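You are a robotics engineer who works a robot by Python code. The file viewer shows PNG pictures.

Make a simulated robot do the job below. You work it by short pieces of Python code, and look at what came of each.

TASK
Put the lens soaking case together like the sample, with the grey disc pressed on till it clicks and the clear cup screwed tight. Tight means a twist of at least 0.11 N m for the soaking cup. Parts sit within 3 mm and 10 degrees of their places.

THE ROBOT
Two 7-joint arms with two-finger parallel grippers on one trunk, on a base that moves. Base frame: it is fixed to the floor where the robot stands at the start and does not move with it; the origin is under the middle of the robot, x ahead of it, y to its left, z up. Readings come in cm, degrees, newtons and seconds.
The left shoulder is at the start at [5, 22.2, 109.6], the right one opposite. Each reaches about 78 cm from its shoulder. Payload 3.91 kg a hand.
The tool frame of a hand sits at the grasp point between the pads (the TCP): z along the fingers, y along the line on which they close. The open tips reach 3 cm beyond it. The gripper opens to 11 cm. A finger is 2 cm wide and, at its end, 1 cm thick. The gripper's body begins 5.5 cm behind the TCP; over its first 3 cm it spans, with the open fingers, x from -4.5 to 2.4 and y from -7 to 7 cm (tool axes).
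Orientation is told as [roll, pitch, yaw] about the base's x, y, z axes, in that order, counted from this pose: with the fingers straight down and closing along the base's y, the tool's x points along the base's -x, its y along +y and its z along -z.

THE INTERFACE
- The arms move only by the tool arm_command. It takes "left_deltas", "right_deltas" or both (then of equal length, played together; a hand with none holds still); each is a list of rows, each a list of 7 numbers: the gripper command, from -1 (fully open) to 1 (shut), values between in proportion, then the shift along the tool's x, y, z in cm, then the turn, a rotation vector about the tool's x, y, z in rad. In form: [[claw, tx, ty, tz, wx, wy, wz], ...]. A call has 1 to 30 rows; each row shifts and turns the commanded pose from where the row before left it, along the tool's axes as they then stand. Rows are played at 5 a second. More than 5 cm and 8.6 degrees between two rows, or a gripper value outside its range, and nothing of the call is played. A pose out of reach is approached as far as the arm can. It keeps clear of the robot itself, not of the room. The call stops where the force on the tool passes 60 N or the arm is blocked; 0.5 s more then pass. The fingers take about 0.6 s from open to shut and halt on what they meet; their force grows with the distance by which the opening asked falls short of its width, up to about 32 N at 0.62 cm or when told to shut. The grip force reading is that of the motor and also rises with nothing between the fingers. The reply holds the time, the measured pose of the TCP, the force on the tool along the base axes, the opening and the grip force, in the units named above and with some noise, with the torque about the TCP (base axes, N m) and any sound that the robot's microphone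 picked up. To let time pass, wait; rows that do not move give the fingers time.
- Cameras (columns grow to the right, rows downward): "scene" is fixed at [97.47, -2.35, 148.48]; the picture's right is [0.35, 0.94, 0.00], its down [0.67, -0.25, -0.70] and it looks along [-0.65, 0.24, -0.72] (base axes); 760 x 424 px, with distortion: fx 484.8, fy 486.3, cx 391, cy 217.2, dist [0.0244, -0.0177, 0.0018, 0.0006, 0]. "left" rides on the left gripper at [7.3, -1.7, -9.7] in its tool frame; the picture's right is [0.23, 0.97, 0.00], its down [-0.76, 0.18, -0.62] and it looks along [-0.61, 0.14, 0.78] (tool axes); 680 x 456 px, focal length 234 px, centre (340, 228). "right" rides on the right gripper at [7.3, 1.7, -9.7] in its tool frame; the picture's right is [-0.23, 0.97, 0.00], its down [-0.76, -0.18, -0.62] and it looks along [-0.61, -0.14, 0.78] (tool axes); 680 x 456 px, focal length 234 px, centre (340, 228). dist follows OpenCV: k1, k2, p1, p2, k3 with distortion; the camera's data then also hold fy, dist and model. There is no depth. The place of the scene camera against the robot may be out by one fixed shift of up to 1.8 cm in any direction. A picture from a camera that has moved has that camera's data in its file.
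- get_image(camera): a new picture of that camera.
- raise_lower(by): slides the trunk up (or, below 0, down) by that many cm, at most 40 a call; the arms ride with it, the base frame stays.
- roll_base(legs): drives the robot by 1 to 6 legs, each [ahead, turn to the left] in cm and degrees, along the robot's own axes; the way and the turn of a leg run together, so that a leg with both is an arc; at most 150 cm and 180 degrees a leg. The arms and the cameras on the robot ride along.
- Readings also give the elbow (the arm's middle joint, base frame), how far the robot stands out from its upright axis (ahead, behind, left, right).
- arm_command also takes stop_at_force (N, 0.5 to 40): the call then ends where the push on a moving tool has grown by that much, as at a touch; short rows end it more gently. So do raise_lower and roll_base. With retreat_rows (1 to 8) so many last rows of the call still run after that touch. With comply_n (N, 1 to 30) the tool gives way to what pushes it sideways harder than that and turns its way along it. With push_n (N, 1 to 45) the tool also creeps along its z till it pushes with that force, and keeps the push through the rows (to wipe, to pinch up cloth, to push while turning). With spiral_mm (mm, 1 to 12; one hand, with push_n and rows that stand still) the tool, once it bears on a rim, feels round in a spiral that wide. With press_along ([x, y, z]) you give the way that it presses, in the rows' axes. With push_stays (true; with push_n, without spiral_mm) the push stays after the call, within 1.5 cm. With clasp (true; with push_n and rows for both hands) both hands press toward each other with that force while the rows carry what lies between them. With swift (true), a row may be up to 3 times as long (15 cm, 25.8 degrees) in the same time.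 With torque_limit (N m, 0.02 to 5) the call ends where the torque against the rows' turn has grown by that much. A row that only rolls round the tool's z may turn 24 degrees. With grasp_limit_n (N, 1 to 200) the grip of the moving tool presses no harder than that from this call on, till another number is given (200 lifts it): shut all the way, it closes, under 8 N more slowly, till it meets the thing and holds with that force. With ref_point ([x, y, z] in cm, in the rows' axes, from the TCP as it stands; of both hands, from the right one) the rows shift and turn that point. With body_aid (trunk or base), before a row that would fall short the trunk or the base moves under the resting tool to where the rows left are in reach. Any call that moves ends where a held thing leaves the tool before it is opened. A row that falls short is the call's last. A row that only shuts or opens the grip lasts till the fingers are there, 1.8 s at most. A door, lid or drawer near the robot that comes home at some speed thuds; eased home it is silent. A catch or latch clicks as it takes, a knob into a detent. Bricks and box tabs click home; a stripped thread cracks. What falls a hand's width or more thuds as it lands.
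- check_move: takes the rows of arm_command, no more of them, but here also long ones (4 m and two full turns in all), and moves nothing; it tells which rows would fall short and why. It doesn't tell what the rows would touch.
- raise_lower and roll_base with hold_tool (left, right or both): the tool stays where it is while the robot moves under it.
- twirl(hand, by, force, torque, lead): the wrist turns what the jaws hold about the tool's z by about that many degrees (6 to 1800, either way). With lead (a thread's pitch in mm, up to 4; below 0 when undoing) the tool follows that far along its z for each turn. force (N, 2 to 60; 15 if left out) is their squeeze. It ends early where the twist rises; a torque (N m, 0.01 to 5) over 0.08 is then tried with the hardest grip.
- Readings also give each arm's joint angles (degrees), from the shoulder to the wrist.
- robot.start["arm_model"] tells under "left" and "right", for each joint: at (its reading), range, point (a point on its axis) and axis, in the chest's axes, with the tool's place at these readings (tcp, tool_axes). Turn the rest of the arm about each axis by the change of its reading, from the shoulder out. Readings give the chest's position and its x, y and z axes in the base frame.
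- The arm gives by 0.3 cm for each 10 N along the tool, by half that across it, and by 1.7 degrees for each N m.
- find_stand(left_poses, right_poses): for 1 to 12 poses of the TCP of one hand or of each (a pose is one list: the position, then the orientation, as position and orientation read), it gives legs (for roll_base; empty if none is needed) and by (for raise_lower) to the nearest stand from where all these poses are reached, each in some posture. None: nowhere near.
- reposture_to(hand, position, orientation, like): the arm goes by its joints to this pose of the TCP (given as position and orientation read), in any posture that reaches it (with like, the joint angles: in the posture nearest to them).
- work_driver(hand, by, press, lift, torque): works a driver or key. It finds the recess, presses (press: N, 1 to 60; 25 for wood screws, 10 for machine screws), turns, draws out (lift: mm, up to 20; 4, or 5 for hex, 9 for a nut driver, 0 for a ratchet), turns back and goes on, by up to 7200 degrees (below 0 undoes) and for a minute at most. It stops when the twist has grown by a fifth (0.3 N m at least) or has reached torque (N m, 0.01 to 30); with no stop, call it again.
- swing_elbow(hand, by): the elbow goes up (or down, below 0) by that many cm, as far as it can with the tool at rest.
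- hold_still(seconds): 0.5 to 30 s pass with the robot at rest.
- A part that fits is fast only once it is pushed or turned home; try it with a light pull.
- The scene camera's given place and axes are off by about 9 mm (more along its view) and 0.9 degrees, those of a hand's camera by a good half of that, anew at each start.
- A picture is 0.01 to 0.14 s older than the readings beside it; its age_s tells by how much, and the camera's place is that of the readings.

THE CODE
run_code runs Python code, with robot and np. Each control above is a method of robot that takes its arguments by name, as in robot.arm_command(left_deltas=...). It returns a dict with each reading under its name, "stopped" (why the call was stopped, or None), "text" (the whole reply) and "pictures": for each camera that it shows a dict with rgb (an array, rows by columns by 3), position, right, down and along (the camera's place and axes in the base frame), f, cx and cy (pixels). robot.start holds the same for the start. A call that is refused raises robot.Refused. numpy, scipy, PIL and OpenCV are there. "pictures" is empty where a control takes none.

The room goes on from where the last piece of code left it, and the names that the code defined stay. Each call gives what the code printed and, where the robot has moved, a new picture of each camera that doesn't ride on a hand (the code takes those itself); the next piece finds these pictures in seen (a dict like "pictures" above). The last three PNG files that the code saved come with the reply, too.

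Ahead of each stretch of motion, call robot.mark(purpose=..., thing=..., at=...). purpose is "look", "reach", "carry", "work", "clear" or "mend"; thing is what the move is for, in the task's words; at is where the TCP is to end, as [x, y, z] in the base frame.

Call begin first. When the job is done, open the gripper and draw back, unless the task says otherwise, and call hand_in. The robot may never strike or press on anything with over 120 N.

Request:
begin()

```text
The code runs in /workdir/runs/start0.
time: 0.0
left_position: [29.34, 27.73, 111.96]
left_orientation: [0.0, 0.0, 0.0]
left_wrist_force: [0.3, 0.5, 0.4]
left_moment: [0.0, -0.02, 0.03]
left_gripper_width: 10.98
left_finger_force: 0.2
left_joint angles: [-3.2, 123.7, 34.4, 119.9, -46.1, 95.2, -136.4]
left_elbow: [7.46, 46.3, 126.84]
right_position: [34.16, -2.85, 111.52]
right_orientation: [0.1, 0.0, -0.1]
right_wrist_force: [0.3, -0.1, -0.2]
right_moment: [0.02, -0.01, -0.01]
right_gripper_width: 11.02
right_finger_force: 0.1
right_joint angles: [109.5, 17.9, -71.0, 100.0, -65.9, 110.0, -90.4]
right_elbow: [32.09, -29.72, 119.78]
trunk travel left (down, up): [-33.8, 14.4]
robot x, y, heading: [0.08, -0.01, -0.3]
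stands out: [39.4, 29.3, 53.8, 35.7]
chest position: [-0.05, -0.06, 109.67]
chest axes: [[1.0, 0.0, 0.0], [0.0, 1.0, 0.0], [0.0, 0.0, 1.0]]
at 0 s; pictures: scene
```

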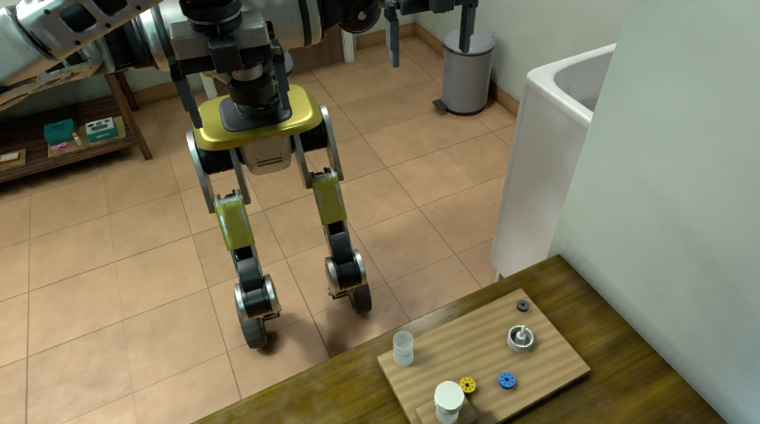

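```python
from PIL import Image
import cv2
print(robot.start.keys())
print(robot.start['text'] if 'text' in robot.start else '')
s=robot.get_image(camera='scene')
print(s.keys())
p=s['pictures']['scene']
print({k:v for k,v in p.items() if k!='rgb'})
im=Image.fromarray(p['rgb']).crop((360,270,620,424)).resize((1300,770),Image.LANCZOS); im.save('a.png')
for c in ['left','right']:
    q=robot.get_image(camera=c)['pictures'][c]
    print({k:v for k,v in q.items() if k!='rgb'})
    Image.fromarray(q['rgb']).resize((1360,912),Image.LANCZOS).save(c+'.png')
```

```text
dict_keys(['stopped', 'text', 'time', 'left_position', 'left_orientation', 'left_wrist_force', 'left_moment', 'left_gripper_width', 'left_finger_force', 'left_joint angles', 'left_elbow', 'right_position', 'right_orientation', 'right_wrist_force', 'right_moment', 'right_gripper_width', 'right_finger_force', 'right_joint angles', 'right_elbow', 'trunk travel left (down, up)', 'robot x, y, heading', 'stands out', 'chest position', 'chest axes', 'pictures', 'arm_model'])
time: 0.0
left_position: [29.34, 27.73, 111.96]
left_orientation: [0.0, 0.0, 0.0]
left_wrist_force: [0.3, 0.5, 0.4]
left_moment: [0.0, -0.02, 0.03]
left_gripper_width: 10.98
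left_finger_force: 0.2
left_joint angles: [-3.2, 123.7, 34.4, 119.9, -46.1, 95.2, -136.4]
left_elbow: [7.46, 46.3, 126.84]
right_position: [34.16, -2.85, 111.52]
right_orientation: [0.1, 0.0, -0.1]
right_wrist_force: [0.3, -0.1, -0.2]
right_moment: [0.02, -0.01, -0.01]
right_gripper_width: 11.02
right_finger_force: 0.1
right_joint angles: [109.5, 17.9, -71.0, 100.0, -65.9, 110.0, -90.4]
right_elbow: [32.09, -29.72, 119.78]
trunk travel left (down, up): [-33.8, 14.4]
robot x, y, heading: [0.08, -0.01, -0.3]
stands out: [39.4, 29.3, 53.8, 35.7]
chest position: [-0.05, -0.06, 109.67]
chest axes: [[1.0, 0.0, 0.0], [0.0, 1.0, 0.0], [0.0, 0.0, 1.0]]
dict_keys(['stopped', 'text', 'taken', 'pictures'])
{'position': array([ 97.47,  -2.35, 148.48]), 'right': array([0.348 , 0.9375, 0.    ]), 'down': array([ 0.6728, -0.2498, -0.6964]), 'along': array([-0.6529,  0.2424, -0.7176]), 'f': 484.8, 'cx': 391.0, 'cy': 217.2, 'fy': 486.3, 'dist': array([ 0.0244, -0.0177,  0.0018,  0.0006,  0.    ]), 'model': 'radial', 'age_s': 0.017}
{'position': array([ 22.06,  26.09, 121.75]), 'right': array([-0.228 ,  0.9736, -0.0013]), 'down': array([0.7605, 0.1789, 0.6243]), 'along': array([ 0.608 ,  0.1413, -0.7812]), 'f': 234.4, 'cx': 340.0, 'cy': 228.0, 'age_s': 0.023}
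{'position': array([ 26.67,  -1.14, 121.3 ]), 'right': array([2.281e-01, 9.737e-01, 7.000e-04]), 'down': array([ 0.7611, -0.1788,  0.6235]), 'along': array([ 0.6073, -0.1416, -0.7818]), 'f': 234.4, 'cx': 340.0, 'cy': 228.0, 'age_s': 0.037}
at 0 s; pictures: a.png, left.png, right.png
```

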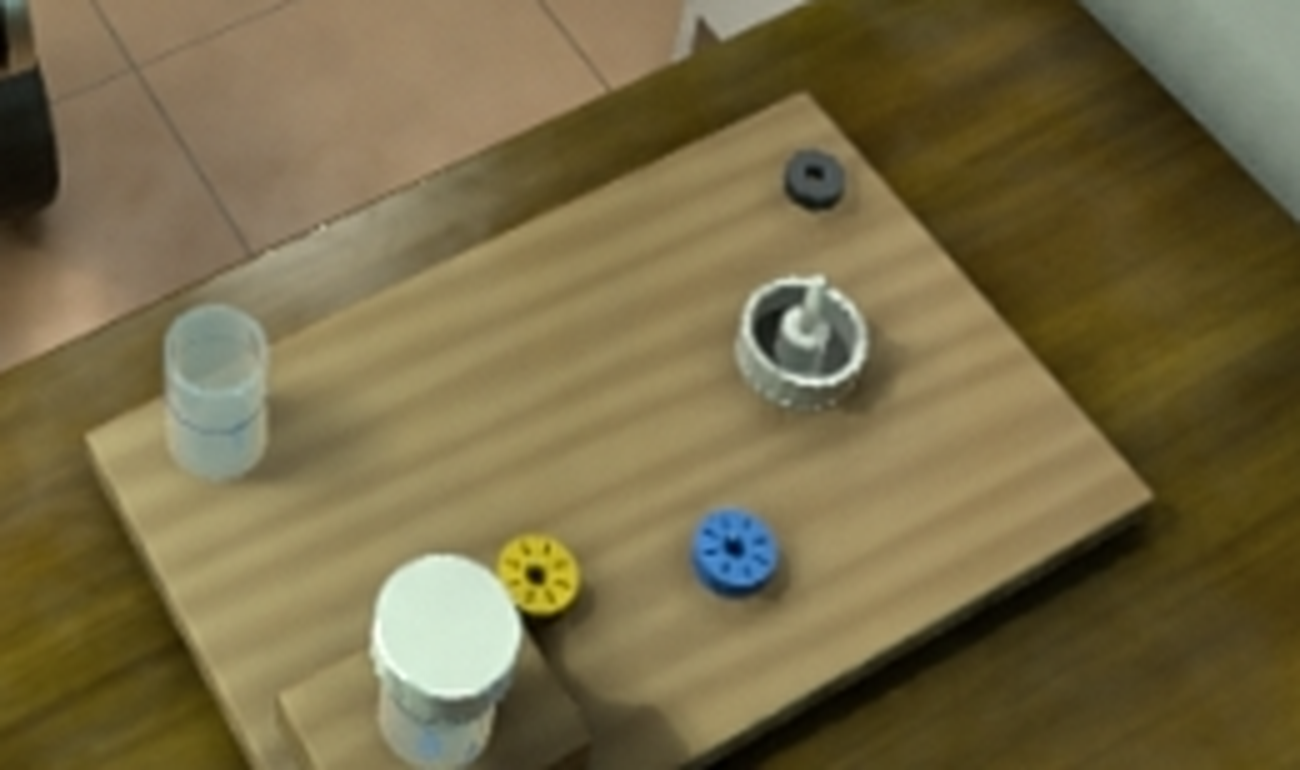

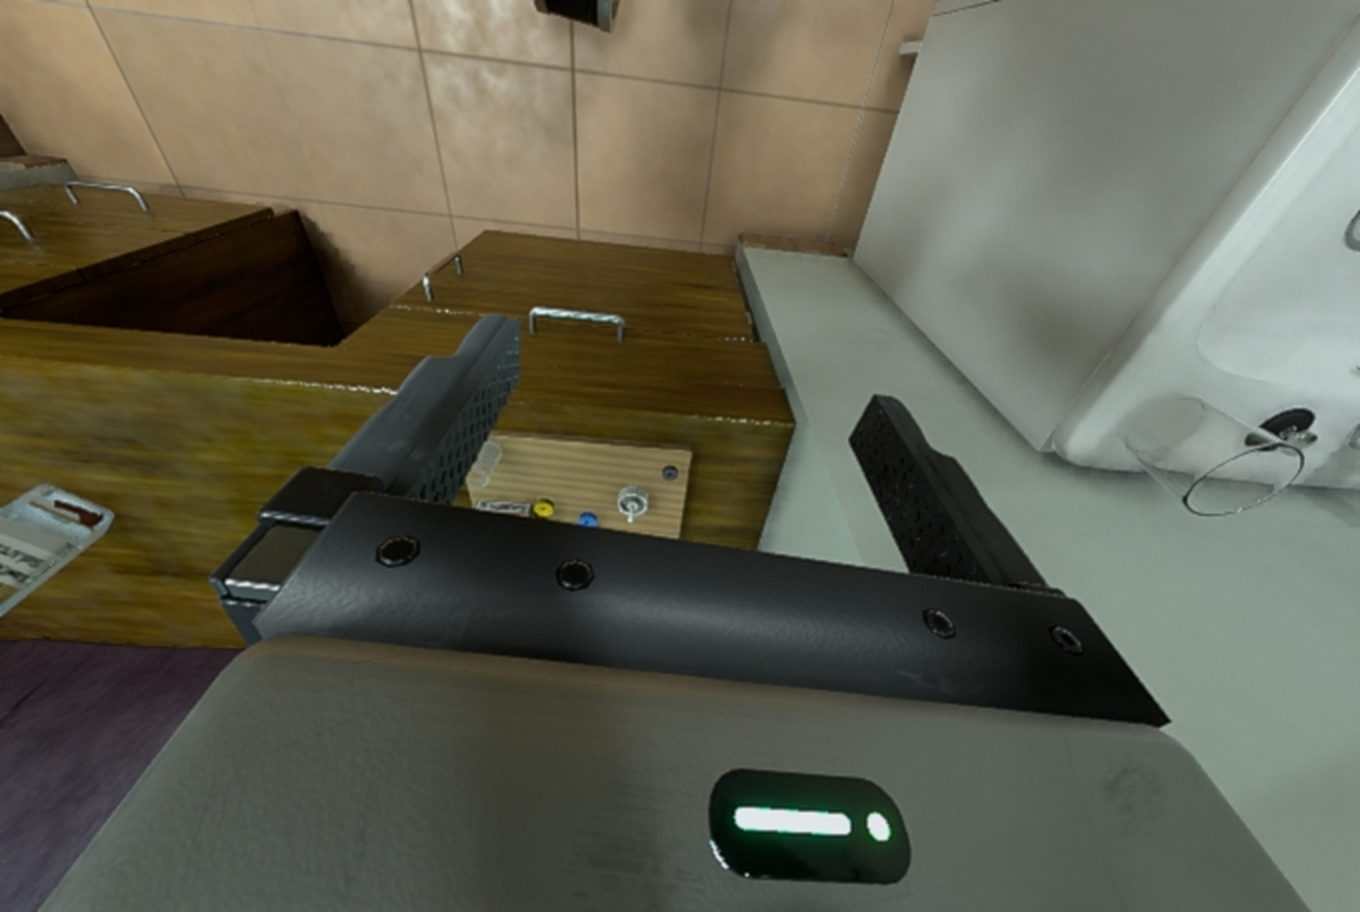

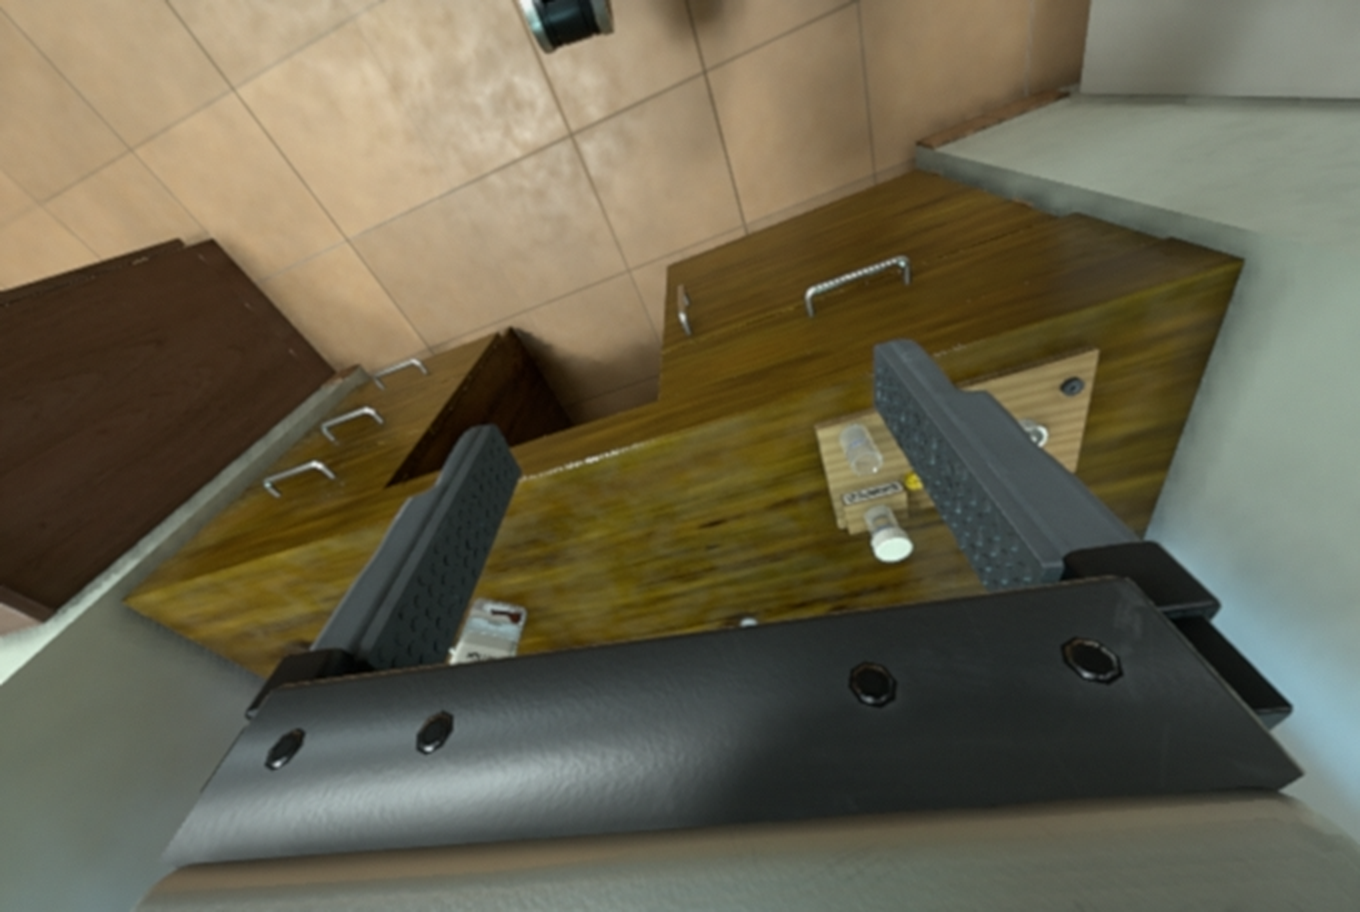

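```python
from scipy.spatial.transform import Rotation as Rot
def grab(c,n=6):
    ps=[robot.get_image(camera=c)['pictures'][c] for _ in range(n)]
    q=dict(ps[-1]); q['rgb']=np.mean([x['rgb'].astype(float) for x in ps],0)
    for k in ['position','right','down','along']:
        q[k]=np.mean([x[k] for x in ps],0)
    return q
def ray(p,u,v):
    if 'dist' in p:
        K=np.array([[p['f'],0,p['cx']],[0,p['fy'],p['cy']],[0,0,1]])
        x,y=cv2.undistortPoints(np.array([[[u,v]]],float),K,np.array(p['dist']))[0,0]
    else:
        x,y=(u-p['cx'])/p['f'],(v-p['cy'])/p['f']
    d=p['along']+x*p['right']+y*p['down']
    return np.array(p['position']),d/np.linalg.norm(d)
def proj(p,X):
    X=np.atleast_2d(X)-p['position']
    c=np.stack([X@p['right'],X@p['down'],X@p['along']],1)
    K=np.array([[p['f'],0,p['cx']],[0,p.get('fy',p['f']),p['cy']],[0,0,1]])
    return cv2.projectPoints(c,np.zeros(3),np.zeros(3),K,np.array(p.get('dist',np.zeros(5)),float))[0][:,0]
def tri(rs):
    A=np.zeros((3,3));b=np.zeros(3)
    for o,d in rs:
        M=np.eye(3)-np.outer(d,d);A+=M;b+=M@o
    X=np.linalg.solve(A,b)
    return X,[round(float(np.linalg.norm(np.cross(X-o,d))),2) for o,d in rs]
def onz(p,u,v,z):
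    o,d=ray(p,u,v); return o+d*(z-o[2])/d[2]
def crop(p,box,s,name,gain=1.0,grid=10):
    from PIL import ImageDraw
    a=np.clip(p['rgb']*gain,0,255).astype(np.uint8)
    im=Image.fromarray(a).crop(box).resize((int((box[2]-box[0])*s),int((box[3]-box[1])*s)),Image.BICUBIC)
    d=ImageDraw.Draw(im)
    if grid:
        for x in range(-(-box[0]//grid)*grid,box[2],grid):
            X=(x-box[0]+.5)*s; d.line([X,0,X,7],fill='red'); d.text((X+2,7),str(x),fill='red')
        for y in range(-(-box[1]//grid)*grid,box[3],grid):
            Y=(y-box[1]+.5)*s; d.line([0,Y,7,Y],fill='red'); d.text((9,Y-5),str(y),fill='red')
    if name: im.save(name)
    return im
S0=grab('scene',10);L0=grab('left',10);R0=grab('right',10)
crop(S0,(380,290,560,424),7,'a.png')
crop(L0,(225,205,355,275),10,'b.png')
crop(R0,(400,165,560,290),8,'c.png')
np.set_printoptions(precision=2,suppress=True)
print(tri([ray(S0,522.5,305.2),ray(L0,334.5,235.5),ray(R0,535.5,192.5)]))
print(tri([ray(S0,521,288),ray(L0,345.5,224.5),ray(R0,549,174)]))
print(robot.start['arm_model'])
```

```text
(array([60.57, 34.32, 77.13]), [1.32, 1.22, 0.57])
(array([56.98, 36.33, 76.48]), [1.32, 1.22, 0.54])
{'left': {'at': [-3.25, 123.69, 34.41, 119.88, -46.08, 95.19, -136.43], 'range': [[-66.0, 170.0], [-23.0, 147.0], [-147.0, 147.0], [2.0, 144.0], [-164.0, 164.0], [-115.0, 115.0], [-172.0, 172.0]], 'point': [[5.0, 15.78, 0.0], [5.0, 22.22, 0.0], [5.28, 29.65, 4.94], [7.64, 46.36, 17.33], [15.19, 41.17, 19.54], [29.32, 27.72, 21.32], [29.32, 27.72, 15.82]], 'axis': [[0.0, -1.0, 0.0], [0.9984, 0.0, -0.0566], [-0.0314, -0.8321, -0.5538], [0.5253, 0.4576, -0.7174], [-0.7216, 0.6863, -0.0906], [0.6892, 0.7246, 0.0], [-0.0002, 0.0002, 1.0]], 'slides': [False, False, False, False, False, False, False], 'tcp': [29.32, 27.72, 2.32], 'tool_axes':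 [[-1.0, -0.0001, -0.0002], [-0.0001, 1.0, -0.0002], [0.0002, -0.0002, -1.0]]}, 'right': {'at': [109.53, 17.94, -71.04, 100.04, -65.9, 109.97, -90.38], 'range': [[-66.0, 170.0], [-23.0, 147.0], [-147.0, 147.0], [2.0, 144.0], [-164.0, 164.0], [-115.0, 115.0], [-172.0, 172.0]], 'point': [[5.0, -15.78, 0.0], [5.0, -22.22, 0.0], [13.01, -24.97, 2.84], [32.02, -29.59, 10.27], [33.91, -21.22, 14.19], [34.04, -2.82, 20.89], [34.04, -2.82, 15.39]], 'axis': [[0.0, -1.0, 0.0], [0.3342, 0.0, -0.9425], [0.8967, -0.308, 0.318], [-0.4104, -0.3092, 0.8579], [0.007, 0.9397, 0.342], [-1.0, 0.0074, 0.0002], [-0.0002, 0.0005, -1.0]], 'slides': [False, False, False, False, False, False, False], 'tcp': [34.04, -2.81, 1.89], 'tool_axes': [[-1.0, 0.0008, 0.0002], [0.0008, 1.0, 0.0005], [-0.0002, 0.0005, -1.0]]}}
at 0 s; pictures: a.png, b.png, c.png
```

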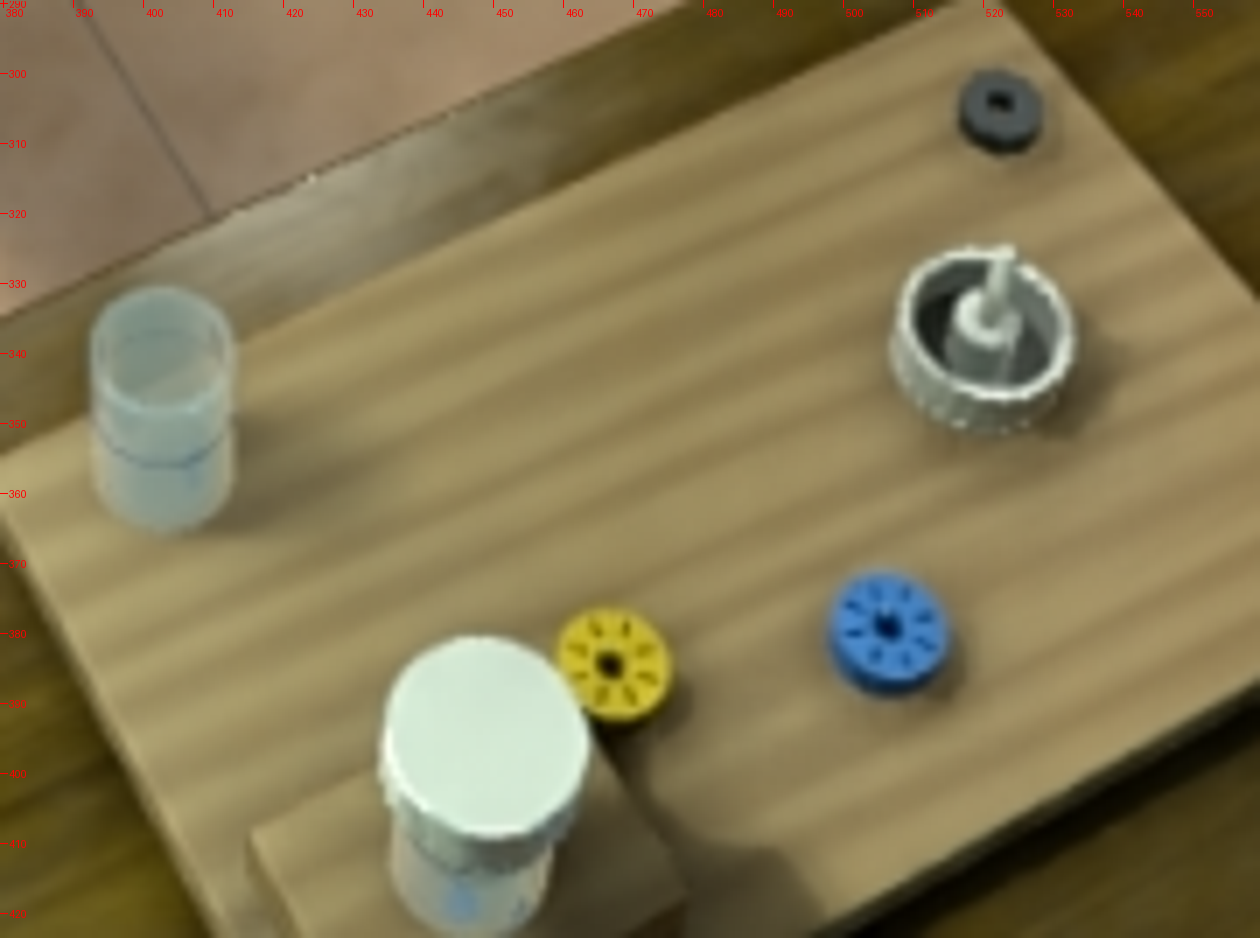

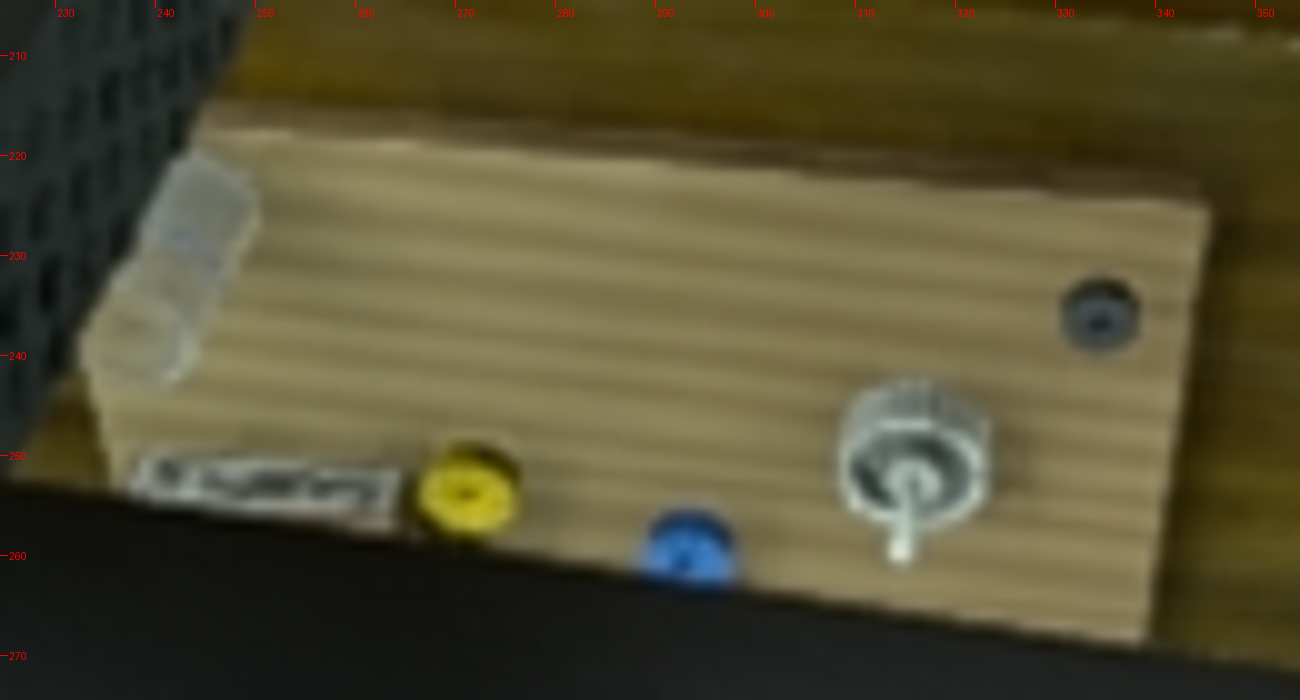

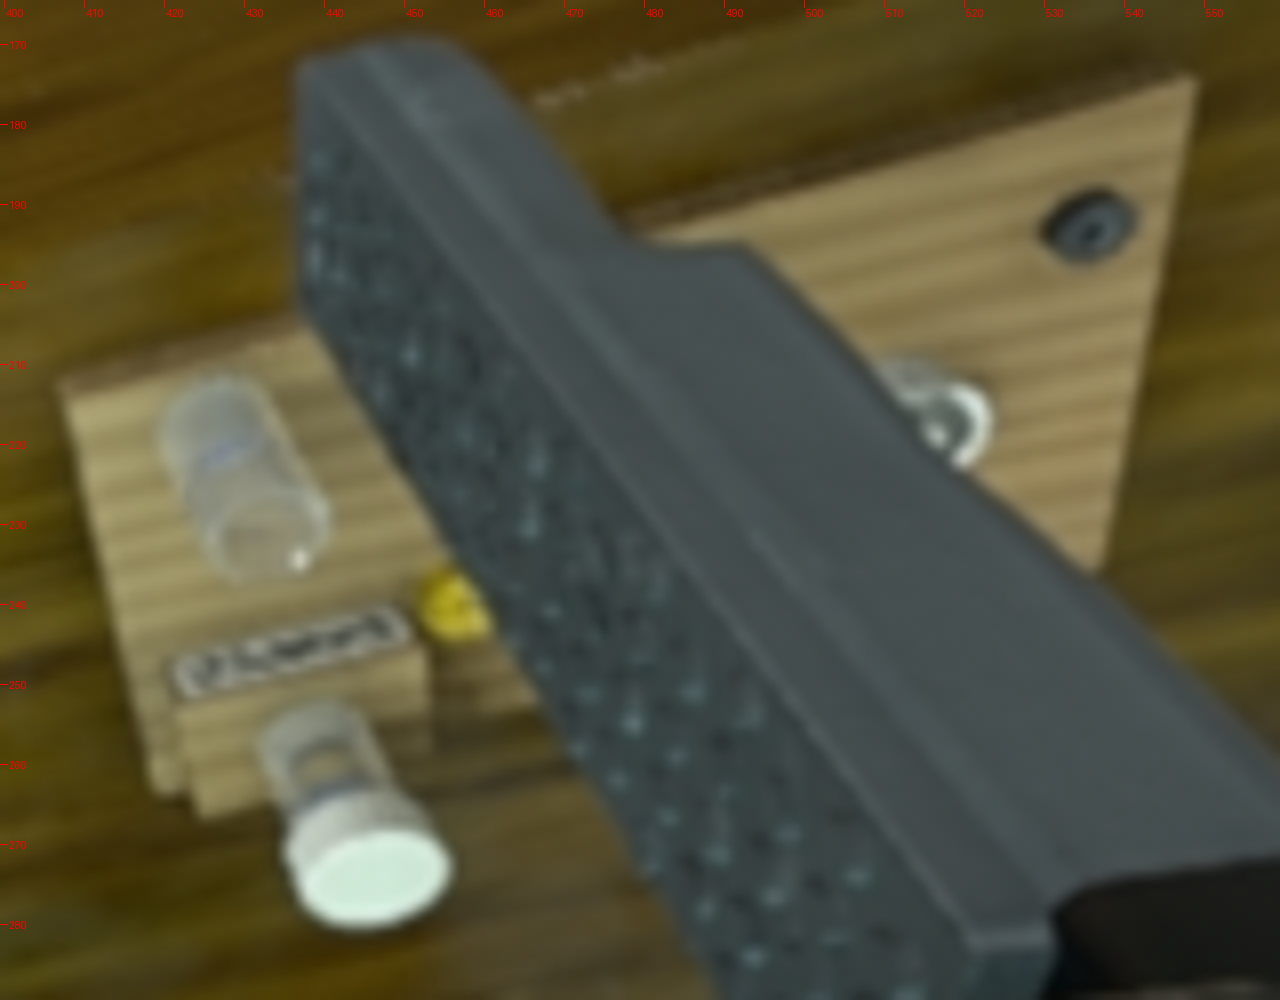

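```python
print('LR grey',tri([ray(L0,334.4,236.4),ray(R0,535.7,193.2)]))
print('LR corner',tri([ray(L0,345.5,225.2),ray(R0,549,174.5)]))
print('LR yellow',tri([ray(L0,271.2,254),ray(R0,457.5,240)]))
print('LR cuptop',tri([ray(L0,238.3,238.8),ray(R0,432.7,231)]))
print('3 yellow',tri([ray(L0,271.2,254),ray(R0,457.5,240),ray(S0,467,384.3)]))
print('blue',tri([ray(L0,293,260.7),ray(S0,506.3,378.6)]))
print('cap rim',tri([ray(L0,316,251.7),ray(S0,520.3,335.7)]))
print('stem top',tri([ray(L0,314.4,259.5),ray(S0,522.6,326)]))
print('stem shoulder',tri([ray(L0,315.6,253),ray(S0,520.7,334.8)]))
print('cuptop',tri([ray(L0,238.3,238.8),ray(R0,432.7,231),ray(S0,402.6,339.3)]))
print('sample top',tri([ray(R0,446,274.5),ray(S0,449,394.7)]))
for n,uv in dict(c1=(521,288),c2=(377,357),c3=(590.5,369),cupb=(403,356.5),tc=(559,254),w=(720,423)).items(): print(n,onz(S0,*uv,76.5))
for n,uv in dict(c1=(345.5,225.2),c3=(338.5,268),cupb=(244.5,225),tc=(397,211),w=(379,274)).items(): print(n,onz(L0,*uv,76.5))
for n,uv in dict(c1=(549,174.5),c2=(407.5,214),c4=(418.5,264),cupb=(426,217.5),tc=(622,130),w=(574,268)).items(): print(n,onz(R0,*uv,76.5))
crop(S0,(425,372,480,424),18,'a.png',1.2,5)
crop(R0,(420,240,470,285),20,'b.png',1.4,5)
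crop(S0,(490,292,545,395),10,'c.png',1.2,5)
```

```text
LR grey (array([60.19, 33.45, 77.54]), [0.61, 0.61])
LR corner (array([56.59, 35.43, 76.86]), [0.6, 0.6])
LR yellow (array([70.16, 18.3 , 77.55]), [0.64, 0.64])
LR cuptop (array([62.81, 11.26, 81.1 ]), [0.45, 0.45])
3 yellow (array([70.17, 18.88, 77.75]), [0.99, 0.73, 1.16])
blue (array([71.15, 25.19, 77.47]), [1.04, 1.04])
cap rim (array([65.78, 30.73, 78.05]), [1.07, 1.07])
stem top (array([65.73, 30.55, 80.96]), [1.08, 1.08])
stem shoulder (array([65.86, 30.67, 78.48]), [1.07, 1.07])
cuptop (array([62.06, 11.76, 82.  ]), [0.6, 0.82, 0.94])
sample top (array([73.77, 13.97, 85.5 ]), [0.74, 0.74])
c1 [56.82 37.82 76.5 ]
c2 [60.57  8.94 76.5 ]
c3 [74.14 39.93 76.5 ]
cupb [61.95 12.9  76.5 ]
tc [52.4  48.81 76.5 ]
w [87.59 52.41 76.5 ]
c1 [56.12 35.38 76.5 ]
c3 [71.64 37.2  76.5 ]
cupb [61.72 11.31 76.5 ]
tc [49.28 46.07 76.5 ]
w [71.46 49.33 76.5 ]
c1 [57.57 36.09 76.5 ]
c2 [61.    7.04 76.5 ]
c4 [78.97  9.12 76.5 ]
cupb [63.03 11.24 76.5 ]
tc [50.91 46.37 76.5 ]
w [90.74 51.97 76.5 ]
at 0 s; pictures: a.png, b.png, c.png
```

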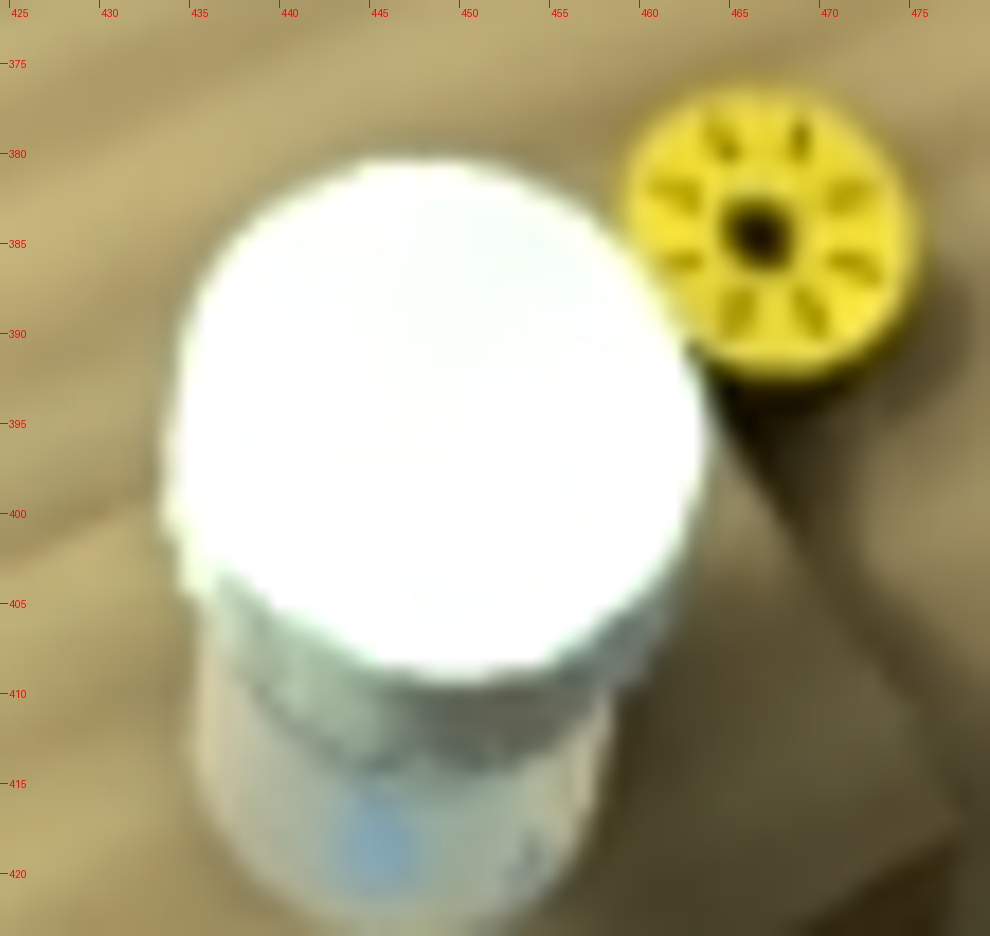

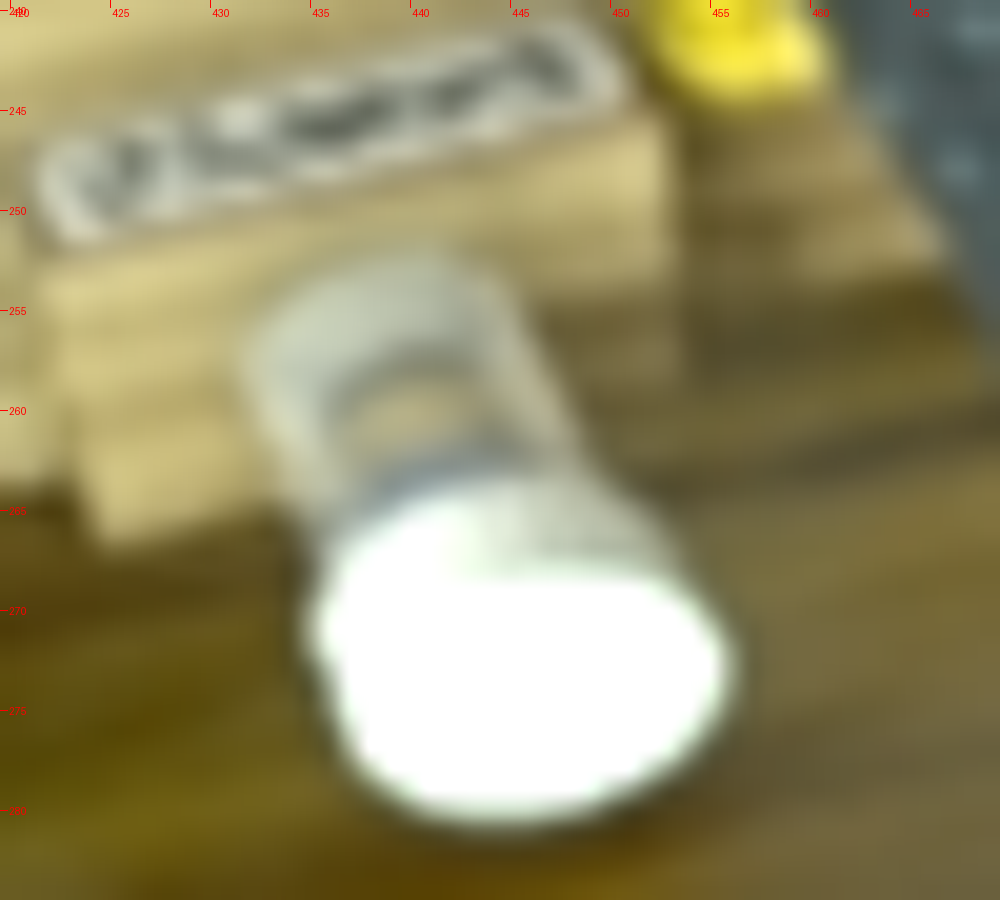

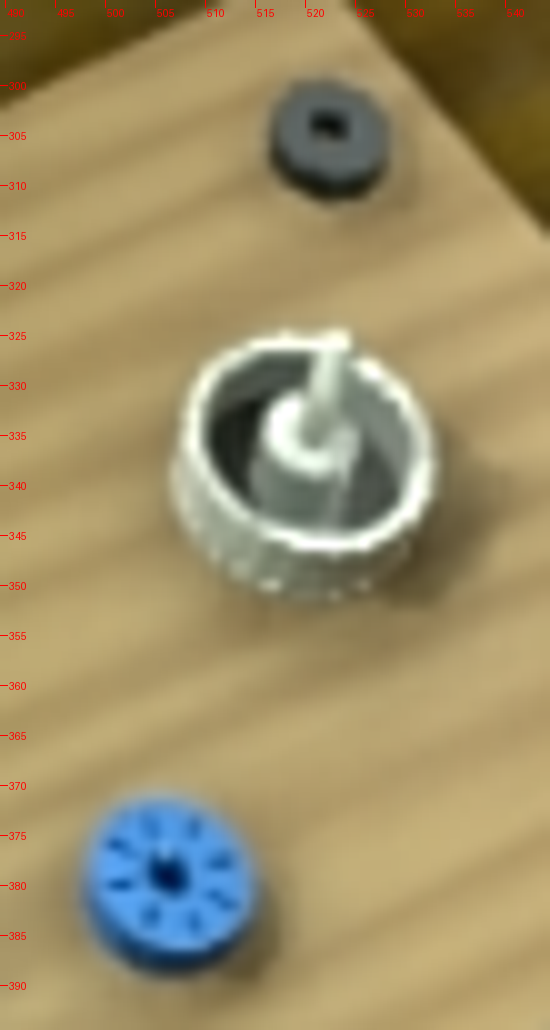

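```python
for n,uv in dict(wallc=(369,117),wallcab=(427,122),cabfront=(466,8),deskl=(366,127),deskr=(242,115)).items(): print('L',n,onz(L0,*uv,0))
for n,uv in dict(wallc=(459,70),wallcab=(535,43),deskr=(334,133)).items(): print('R',n,onz(R0,*uv,0))
for n,uv in dict(cabfoot=(496,282),lw=(361,312),rw=(256,347)).items(): print('S',n,onz(S0,*uv,0))
print('table corner',tri([ray(L0,397,211),ray(R0,622,130),ray(S0,559,254)]))
print('handle',tri([ray(L0,311,160),ray(R0,453,130)]),tri([ray(L0,266,156),ray(R0,404,146)]))
for uv in [(190,424),(300,373),(559,254)]: print('edge',onz(S0,*uv,75.2))
for uv in [(262,238),(480,172),(622,130)]: print('edgeR',onz(R0,*uv,75.2))
crop(S0,(0,0,520,360),2.6,'a.png',1.5,50)
AM=robot.start['arm_model']
def fk(h,q):
    m=AM[h];R=np.eye(3);t=np.zeros(3);pts=[]
    for i in range(7):
        p=np.array(m['point'][i]);a=np.array(m['axis'][i]);a=a/np.linalg.norm(a)
        pts.append(R@p+t)
        Ri=Rot.from_rotvec(a*np.radians(q[i]-m['at'][i])).as_matrix()
        t=R@(p-Ri@p)+t;R=R@Ri
    return R@np.array(m['tcp'])+t,R@np.array(m['tool_axes']).T,np.array(pts)
R00=np.diag([-1.,1,-1])
def ori2R(o): return Rot.from_euler('xyz',o,degrees=True).as_matrix()@R00
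def R2ori(R): return Rot.from_matrix(R@R00.T).as_euler('xyz',degrees=True)
print(robot.find_stand(right_poses=[[71,24.7,79.6,0,0,20],[70.2,18.3,79.6,0,0,20],[60.2,33.5,79.6,0,0,20],[65.8,30.3,81,0,0,20]],left_poses=[[62.5,11.2,84,0,0,0]]))
```

```text
L wallc [46.89 46.1   0.  ]
L wallcab [42.6  74.35  0.  ]
L cabfront [ 1.74 70.3   0.  ]
L deskl [51.62 46.05  0.  ]
L deskr [ 59.96 -13.53   0.  ]
R wallc [47.87 46.63  0.  ]
R wallcab [45.38 75.98  0.  ]
R deskr [ 61.02 -12.17   0.  ]
S cabfoot [ 7.97 73.12  0.  ]
S lw [ 2.87 21.3   0.  ]
S rw [  3.58 -16.18   0.  ]
table corner (array([51.5 , 48.39, 74.62]), [1.51, 0.41, 1.46])
handle (array([51.15, 24.01, 55.8 ]), [0.56, 0.56]) (array([52.8 , 11.07, 55.6 ]), [0.35, 0.35])
edge [ 60.32 -20.39  75.2 ]
edge [58.21 -3.33 75.2 ]
edge [51.58 49.74 75.2 ]
edgeR [ 61.08 -30.02  75.2 ]
edgeR [54.5  22.78 75.2 ]
edgeR [51.61 47.75 75.2 ]
{'stopped': None, 'text': 'legs: [[0.0, 33.7], [27.04, 0.0], [0.0, -18.7]]\nby: 0.0', 'legs': [[0.0, 33.7], [27.04, 0.0], [0.0, -18.7]], 'by': 0.0, 'pictures': {}}
at 0 s; pictures: scene, a.png
```

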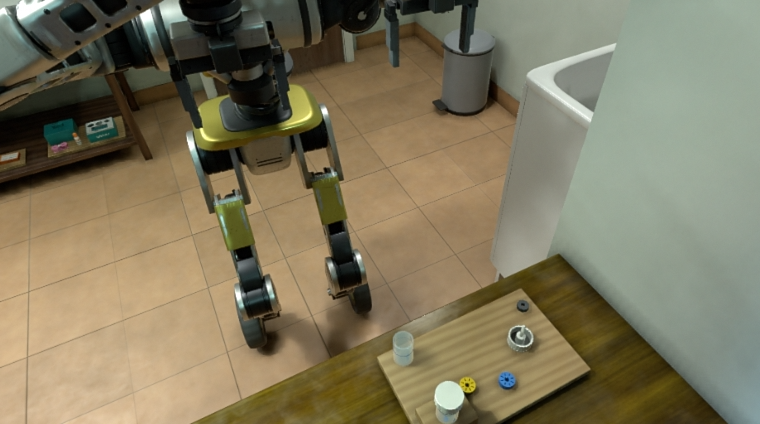

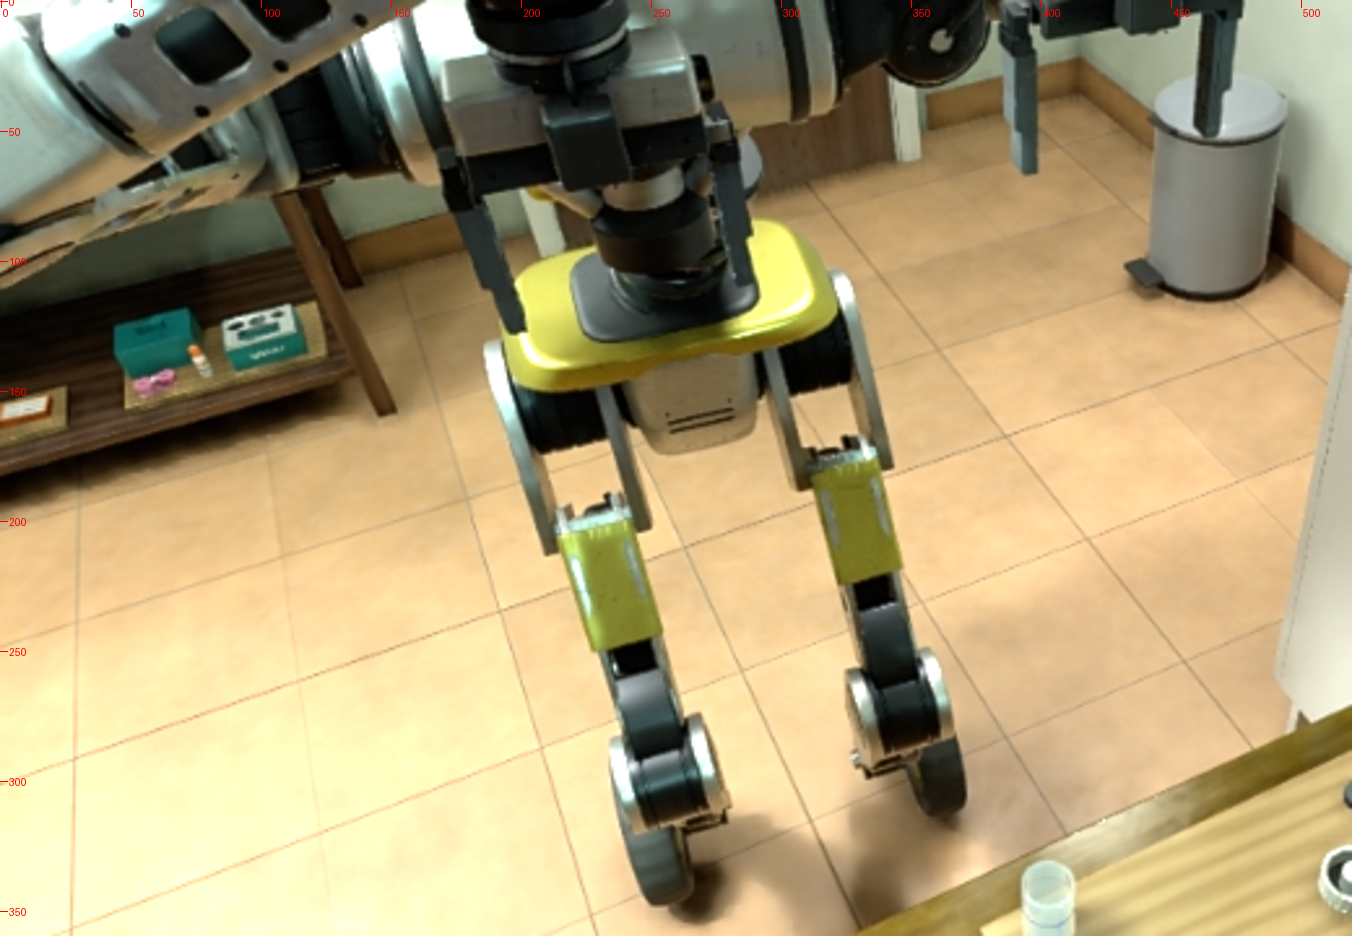

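```python
def pair(a,b):
    o,d1=ray(S0,*a);_,d2=ray(S0,*b)
    for x in [-20,-10,0,10,20]:
        A=o+d1*(x-o[0])/d1[0];B=o+d2*(x-o[0])/d2[0]
        print('  ',A,B,round(B[1]-A[1],1))
for n,a,b in [('cyl',(256,297),(346,270)),('thigh top',(229,199),(326,174)),('thigh bot',(240,248),(334,222)),('wheel',(256,347),(361,312))]:
    print(n);pair(a,b)
from scipy.optimize import least_squares
def ik(h,P,R,q0,base=(23,6,30),zc=109.67):
    Rb=Rot.from_euler('z',base[2],degrees=True).as_matrix()
    Pc=Rb.T@(np.array(P)-[base[0],base[1],zc]);Rc=Rb.T@R
    rg=np.array(AM[h]['range']);mid=rg.mean(1);half=(rg[:,1]-rg[:,0])/2
    def f(q):
        p,r,_=fk(h,q)
        return np.r_[p-Pc,20*Rot.from_matrix(r@Rc.T).as_rotvec(),0.001*(q-q0),0.1*((q-mid)/half)**3]
    s=least_squares(f,np.clip(q0,rg[:,0]+1,rg[:,1]-1),bounds=(rg[:,0],rg[:,1]))
    el=Rb@fk(h,s.x)[2][3]+[base[0],base[1],zc]
    return s.x,np.linalg.norm(s.fun[:6]),el
q=np.array(AM['right']['at'])
for n,P,o in [('blue',[71,24.7,79.6],[0,0,30]),('cap',[65.8,30.3,82],[0,0,30]),('yel',[70.2,18.3,79.6],[0,0,30]),('yel90',[70.2,18.3,79.6],[0,0,90]),('cap90',[65.8,30.3,82],[0,0,90]),('grey',[60.2,33.5,79.6],[0,0,30]),('grey90',[60.2,33.5,79.6],[0,0,90]),('ho',[58,14,98],[90,0,30]),('ho2',[58,14,98],[0,-90,120]),('cup',[61,10,79.3],[0,-70,60])]:
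    q,e,el=ik('right',P,ori2R(o),q);print(n,q.round(),round(e,2),el)
q=np.array(AM['left']['at'])
for n,P,o in [('ho',[54,21,98],[-90,0,30]),('ho2',[54,21,98],[0,-90,-60]),('cup',[62.5,11.2,84],[0,0,-60]),('cup',[62.5,11.2,84],[0,0,30])]:
    q,e,el=ik('left',P,ori2R(o),q);print(n,q.round(),round(e,2),el)
```

```text
cyl
   [-20.   -13.16  -4.23] [-20.    22.28  -3.7 ] 35.4
   [-10.   -12.24   8.77] [-10.    20.18   9.25] 32.4
   [  0.   -11.32  21.77] [ 0.   18.08 22.21] 29.4
   [ 10.   -10.4   34.77] [10.   15.99 35.16] 26.4
   [20.   -9.48 47.77] [20.   13.89 48.12] 23.4
thigh top
   [-20.   -11.36  46.21] [-20.    19.14  47.04] 30.5
   [-10.   -10.6   54.92] [-10.    17.31  55.68] 27.9
   [ 0.   -9.83 63.63] [ 0.   15.48 64.31] 25.3
   [10.   -9.06 72.33] [10.   13.65 72.95] 22.7
   [20.   -8.29 81.04] [20.   11.82 81.58] 20.1
thigh bot
   [-20.   -12.94  24.01] [-20.    19.83  24.64] 32.8
   [-10.   -12.04  34.61] [-10.    17.94  35.18] 30.0
   [  0.   -11.14  45.2 ] [ 0.   16.05 45.72] 27.2
   [ 10.   -10.23  55.8 ] [10.   14.16 56.27] 24.4
   [20.   -9.33 66.4 ] [20.   12.28 66.81] 21.6
wheel
   [-20.   -19.66 -37.29] [-20.    27.01 -35.9 ] 46.7
   [-10.   -18.19 -21.47] [-10.    24.51 -20.2 ] 42.7
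   [  0.   -16.71  -5.66] [ 0.   22.01 -4.51] 38.7
   [ 10.   -15.24  10.16] [10.   19.51 11.19] 34.8
   [ 20.   -13.77  25.97] [20.   17.01 26.88] 30.8
blue [  81.   19.  -98.   73.  -95.   77. -124.] 0.0 [ 66.91  -3.15 105.04]
cap [  84.    8.  -99.   71.  -92.   79. -117.] 0.0 [ 65.24   1.95 106.44]
yel [  83.   31. -101.   89.  -96.   76. -120.] 0.0 [ 68.02  -9.52 106.  ]
yel90 [  95.   28. -119.   93.  -90.   63. -172.] 1.64 [ 68.08  -7.8  111.29]
cap90 [  88.    9. -104.   74.  -90.   75. -172.] 1.1 [ 65.43   1.86 108.11]
grey [  82.    0. -101.   69.  -93.   77. -110.] 0.0 [ 63.04   5.58 105.36]
grey90 [  83.    0. -102.   69.  -93.   77. -170.] 0.0 [ 63.04   5.58 105.4 ]
ho [   7.   34.   -5.  121.  -62.   70. -149.] 0.0 [ 50.96 -22.36  85.21]
ho2 [  26.   -1.   18.  138.  -86.  115. -172.] 13.48 [51.14 -3.41 83.69]
cup [ -29.   37.  -15.  131. -164.   20. -172.] 0.26 [ 38.67 -30.96  87.74]
ho [ -66.  147.   37.  123. -105.  -42.  -81.] 0.82 [ 29.46  52.93 118.64]
ho2 [ -66.  147.   37.  123. -105.  -42. -171.] 0.82 [ 29.46  52.93 118.64]
cup [ -66.  147.   60.  128.  -93.   36. -172.] 21.21 [ 29.69  52.56 119.31]
cup [-66. 147.  60. 126. -86.  36. -92.] 21.13 [ 29.69  52.55 119.31]
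at 0 s; pictures: none, as the robot has not moved
```

```python
robot.mark(purpose='reach',thing='blue lens basket',at=[54,20.7,111.5])
r=robot.roll_base(legs=[[24.5,30]])
print(r['text'])
L1=grab('left');R1=grab('right');S1=grab('scene')
crop(L1,(0,0,680,300),2,'a.png',1.2,50);crop(R1,(0,0,680,330),2,'b.png',1.2,50)
```

```text
time: 2.2
left_position: [35.79, 44.6, 112.07]
left_orientation: [0.0, 0.0, 29.3]
left_wrist_force: [1.0, 0.4, 0.0]
left_moment: [0.01, -0.03, -0.02]
left_gripper_width: 10.98
left_finger_force: 0.1
left_joint angles: [-3.2, 123.7, 34.4, 119.9, -46.0, 95.2, -136.4]
left_elbow: [7.53, 50.27, 126.87]
right_position: [54.85, 20.22, 111.55]
right_orientation: [0.1, -0.1, 29.1]
right_wrist_force: [0.4, -0.5, 0.0]
right_moment: [0.0, -0.02, -0.01]
right_gripper_width: 11.02
right_finger_force: 0.0
right_joint angles: [109.5, 18.0, -71.0, 100.1, -65.9, 110.0, -90.3]
right_elbow: [66.13, -4.09, 119.98]
trunk travel left (down, up): [-33.8, 14.4]
robot x, y, heading: [23.79, 6.03, 29.2]
stands out: [39.4, 29.3, 53.8, 35.7]
chest position: [23.72, 6.22, 109.71]
chest axes: [[0.8726, 0.4885, 0.0001], [-0.4885, 0.8726, 0.0002], [0.0, -0.0002, 1.0]]
at 2 s; pictures: scene, a.png, b.png
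```

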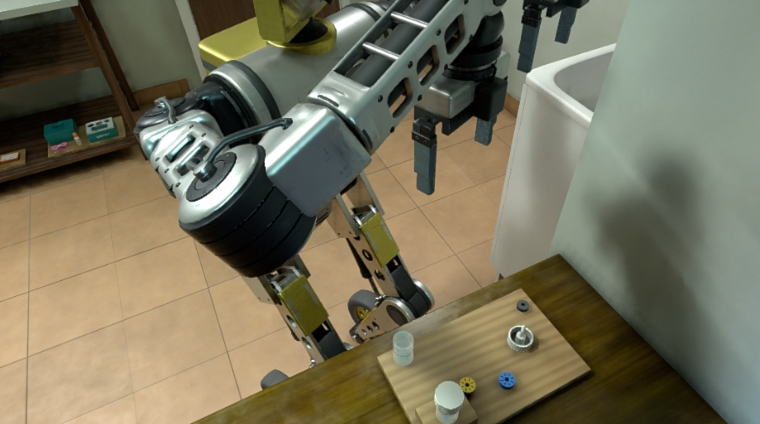

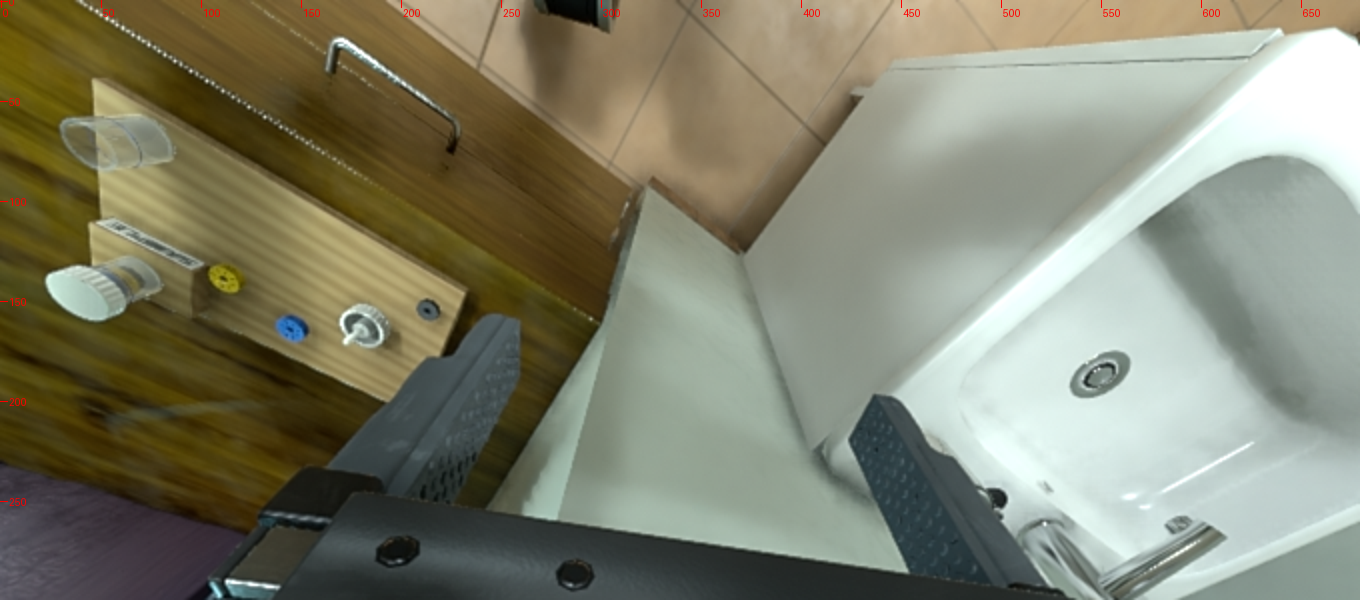

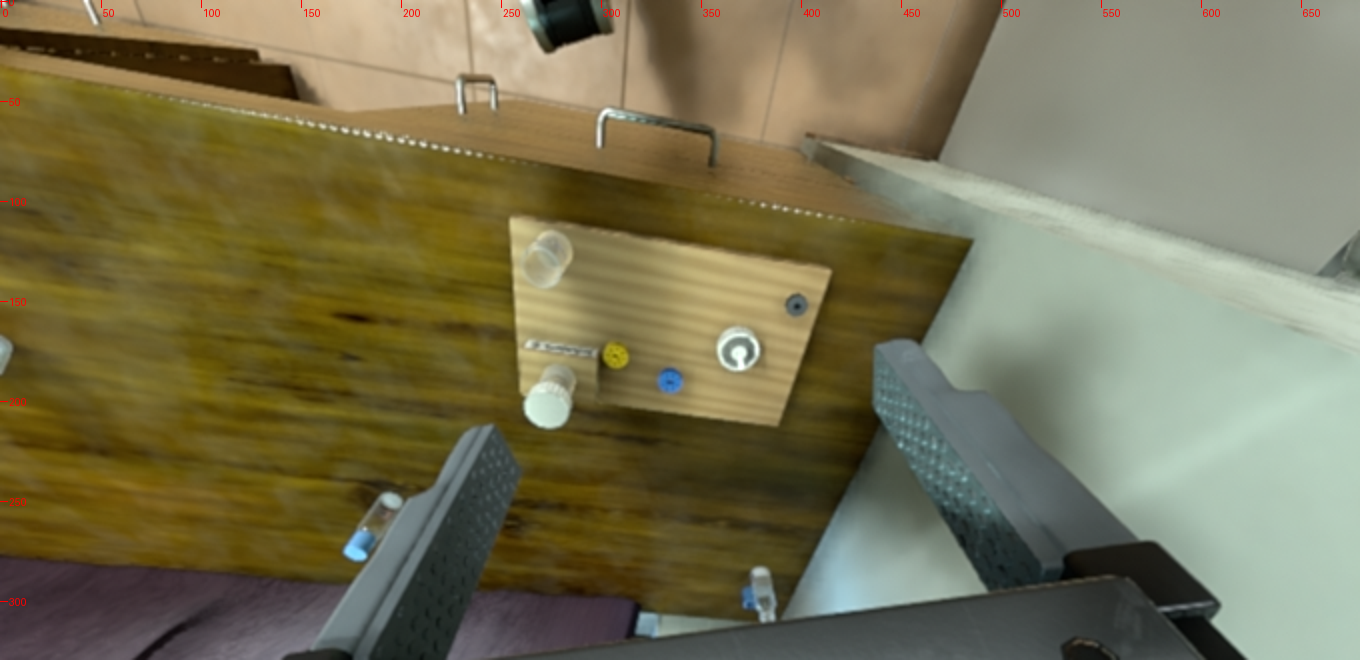

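```python
crop(L1,(15,30,135,170),7,'a.png',1.3,10);crop(R1,(250,100,420,220),8,'b.png',1.1,10);crop(L1,(95,120,240,205),9,'c.png',1.2,10)
print(onz(R1,196,250,75),tri([ray(R1,196,250),ray(R0,375,312)]))
```

```text
[101.11  -7.16  75.  ] (array([98.29, -5.84, 77.5 ]), [0.06, 0.06])
at 2 s; pictures: a.png, b.png, c.png
```

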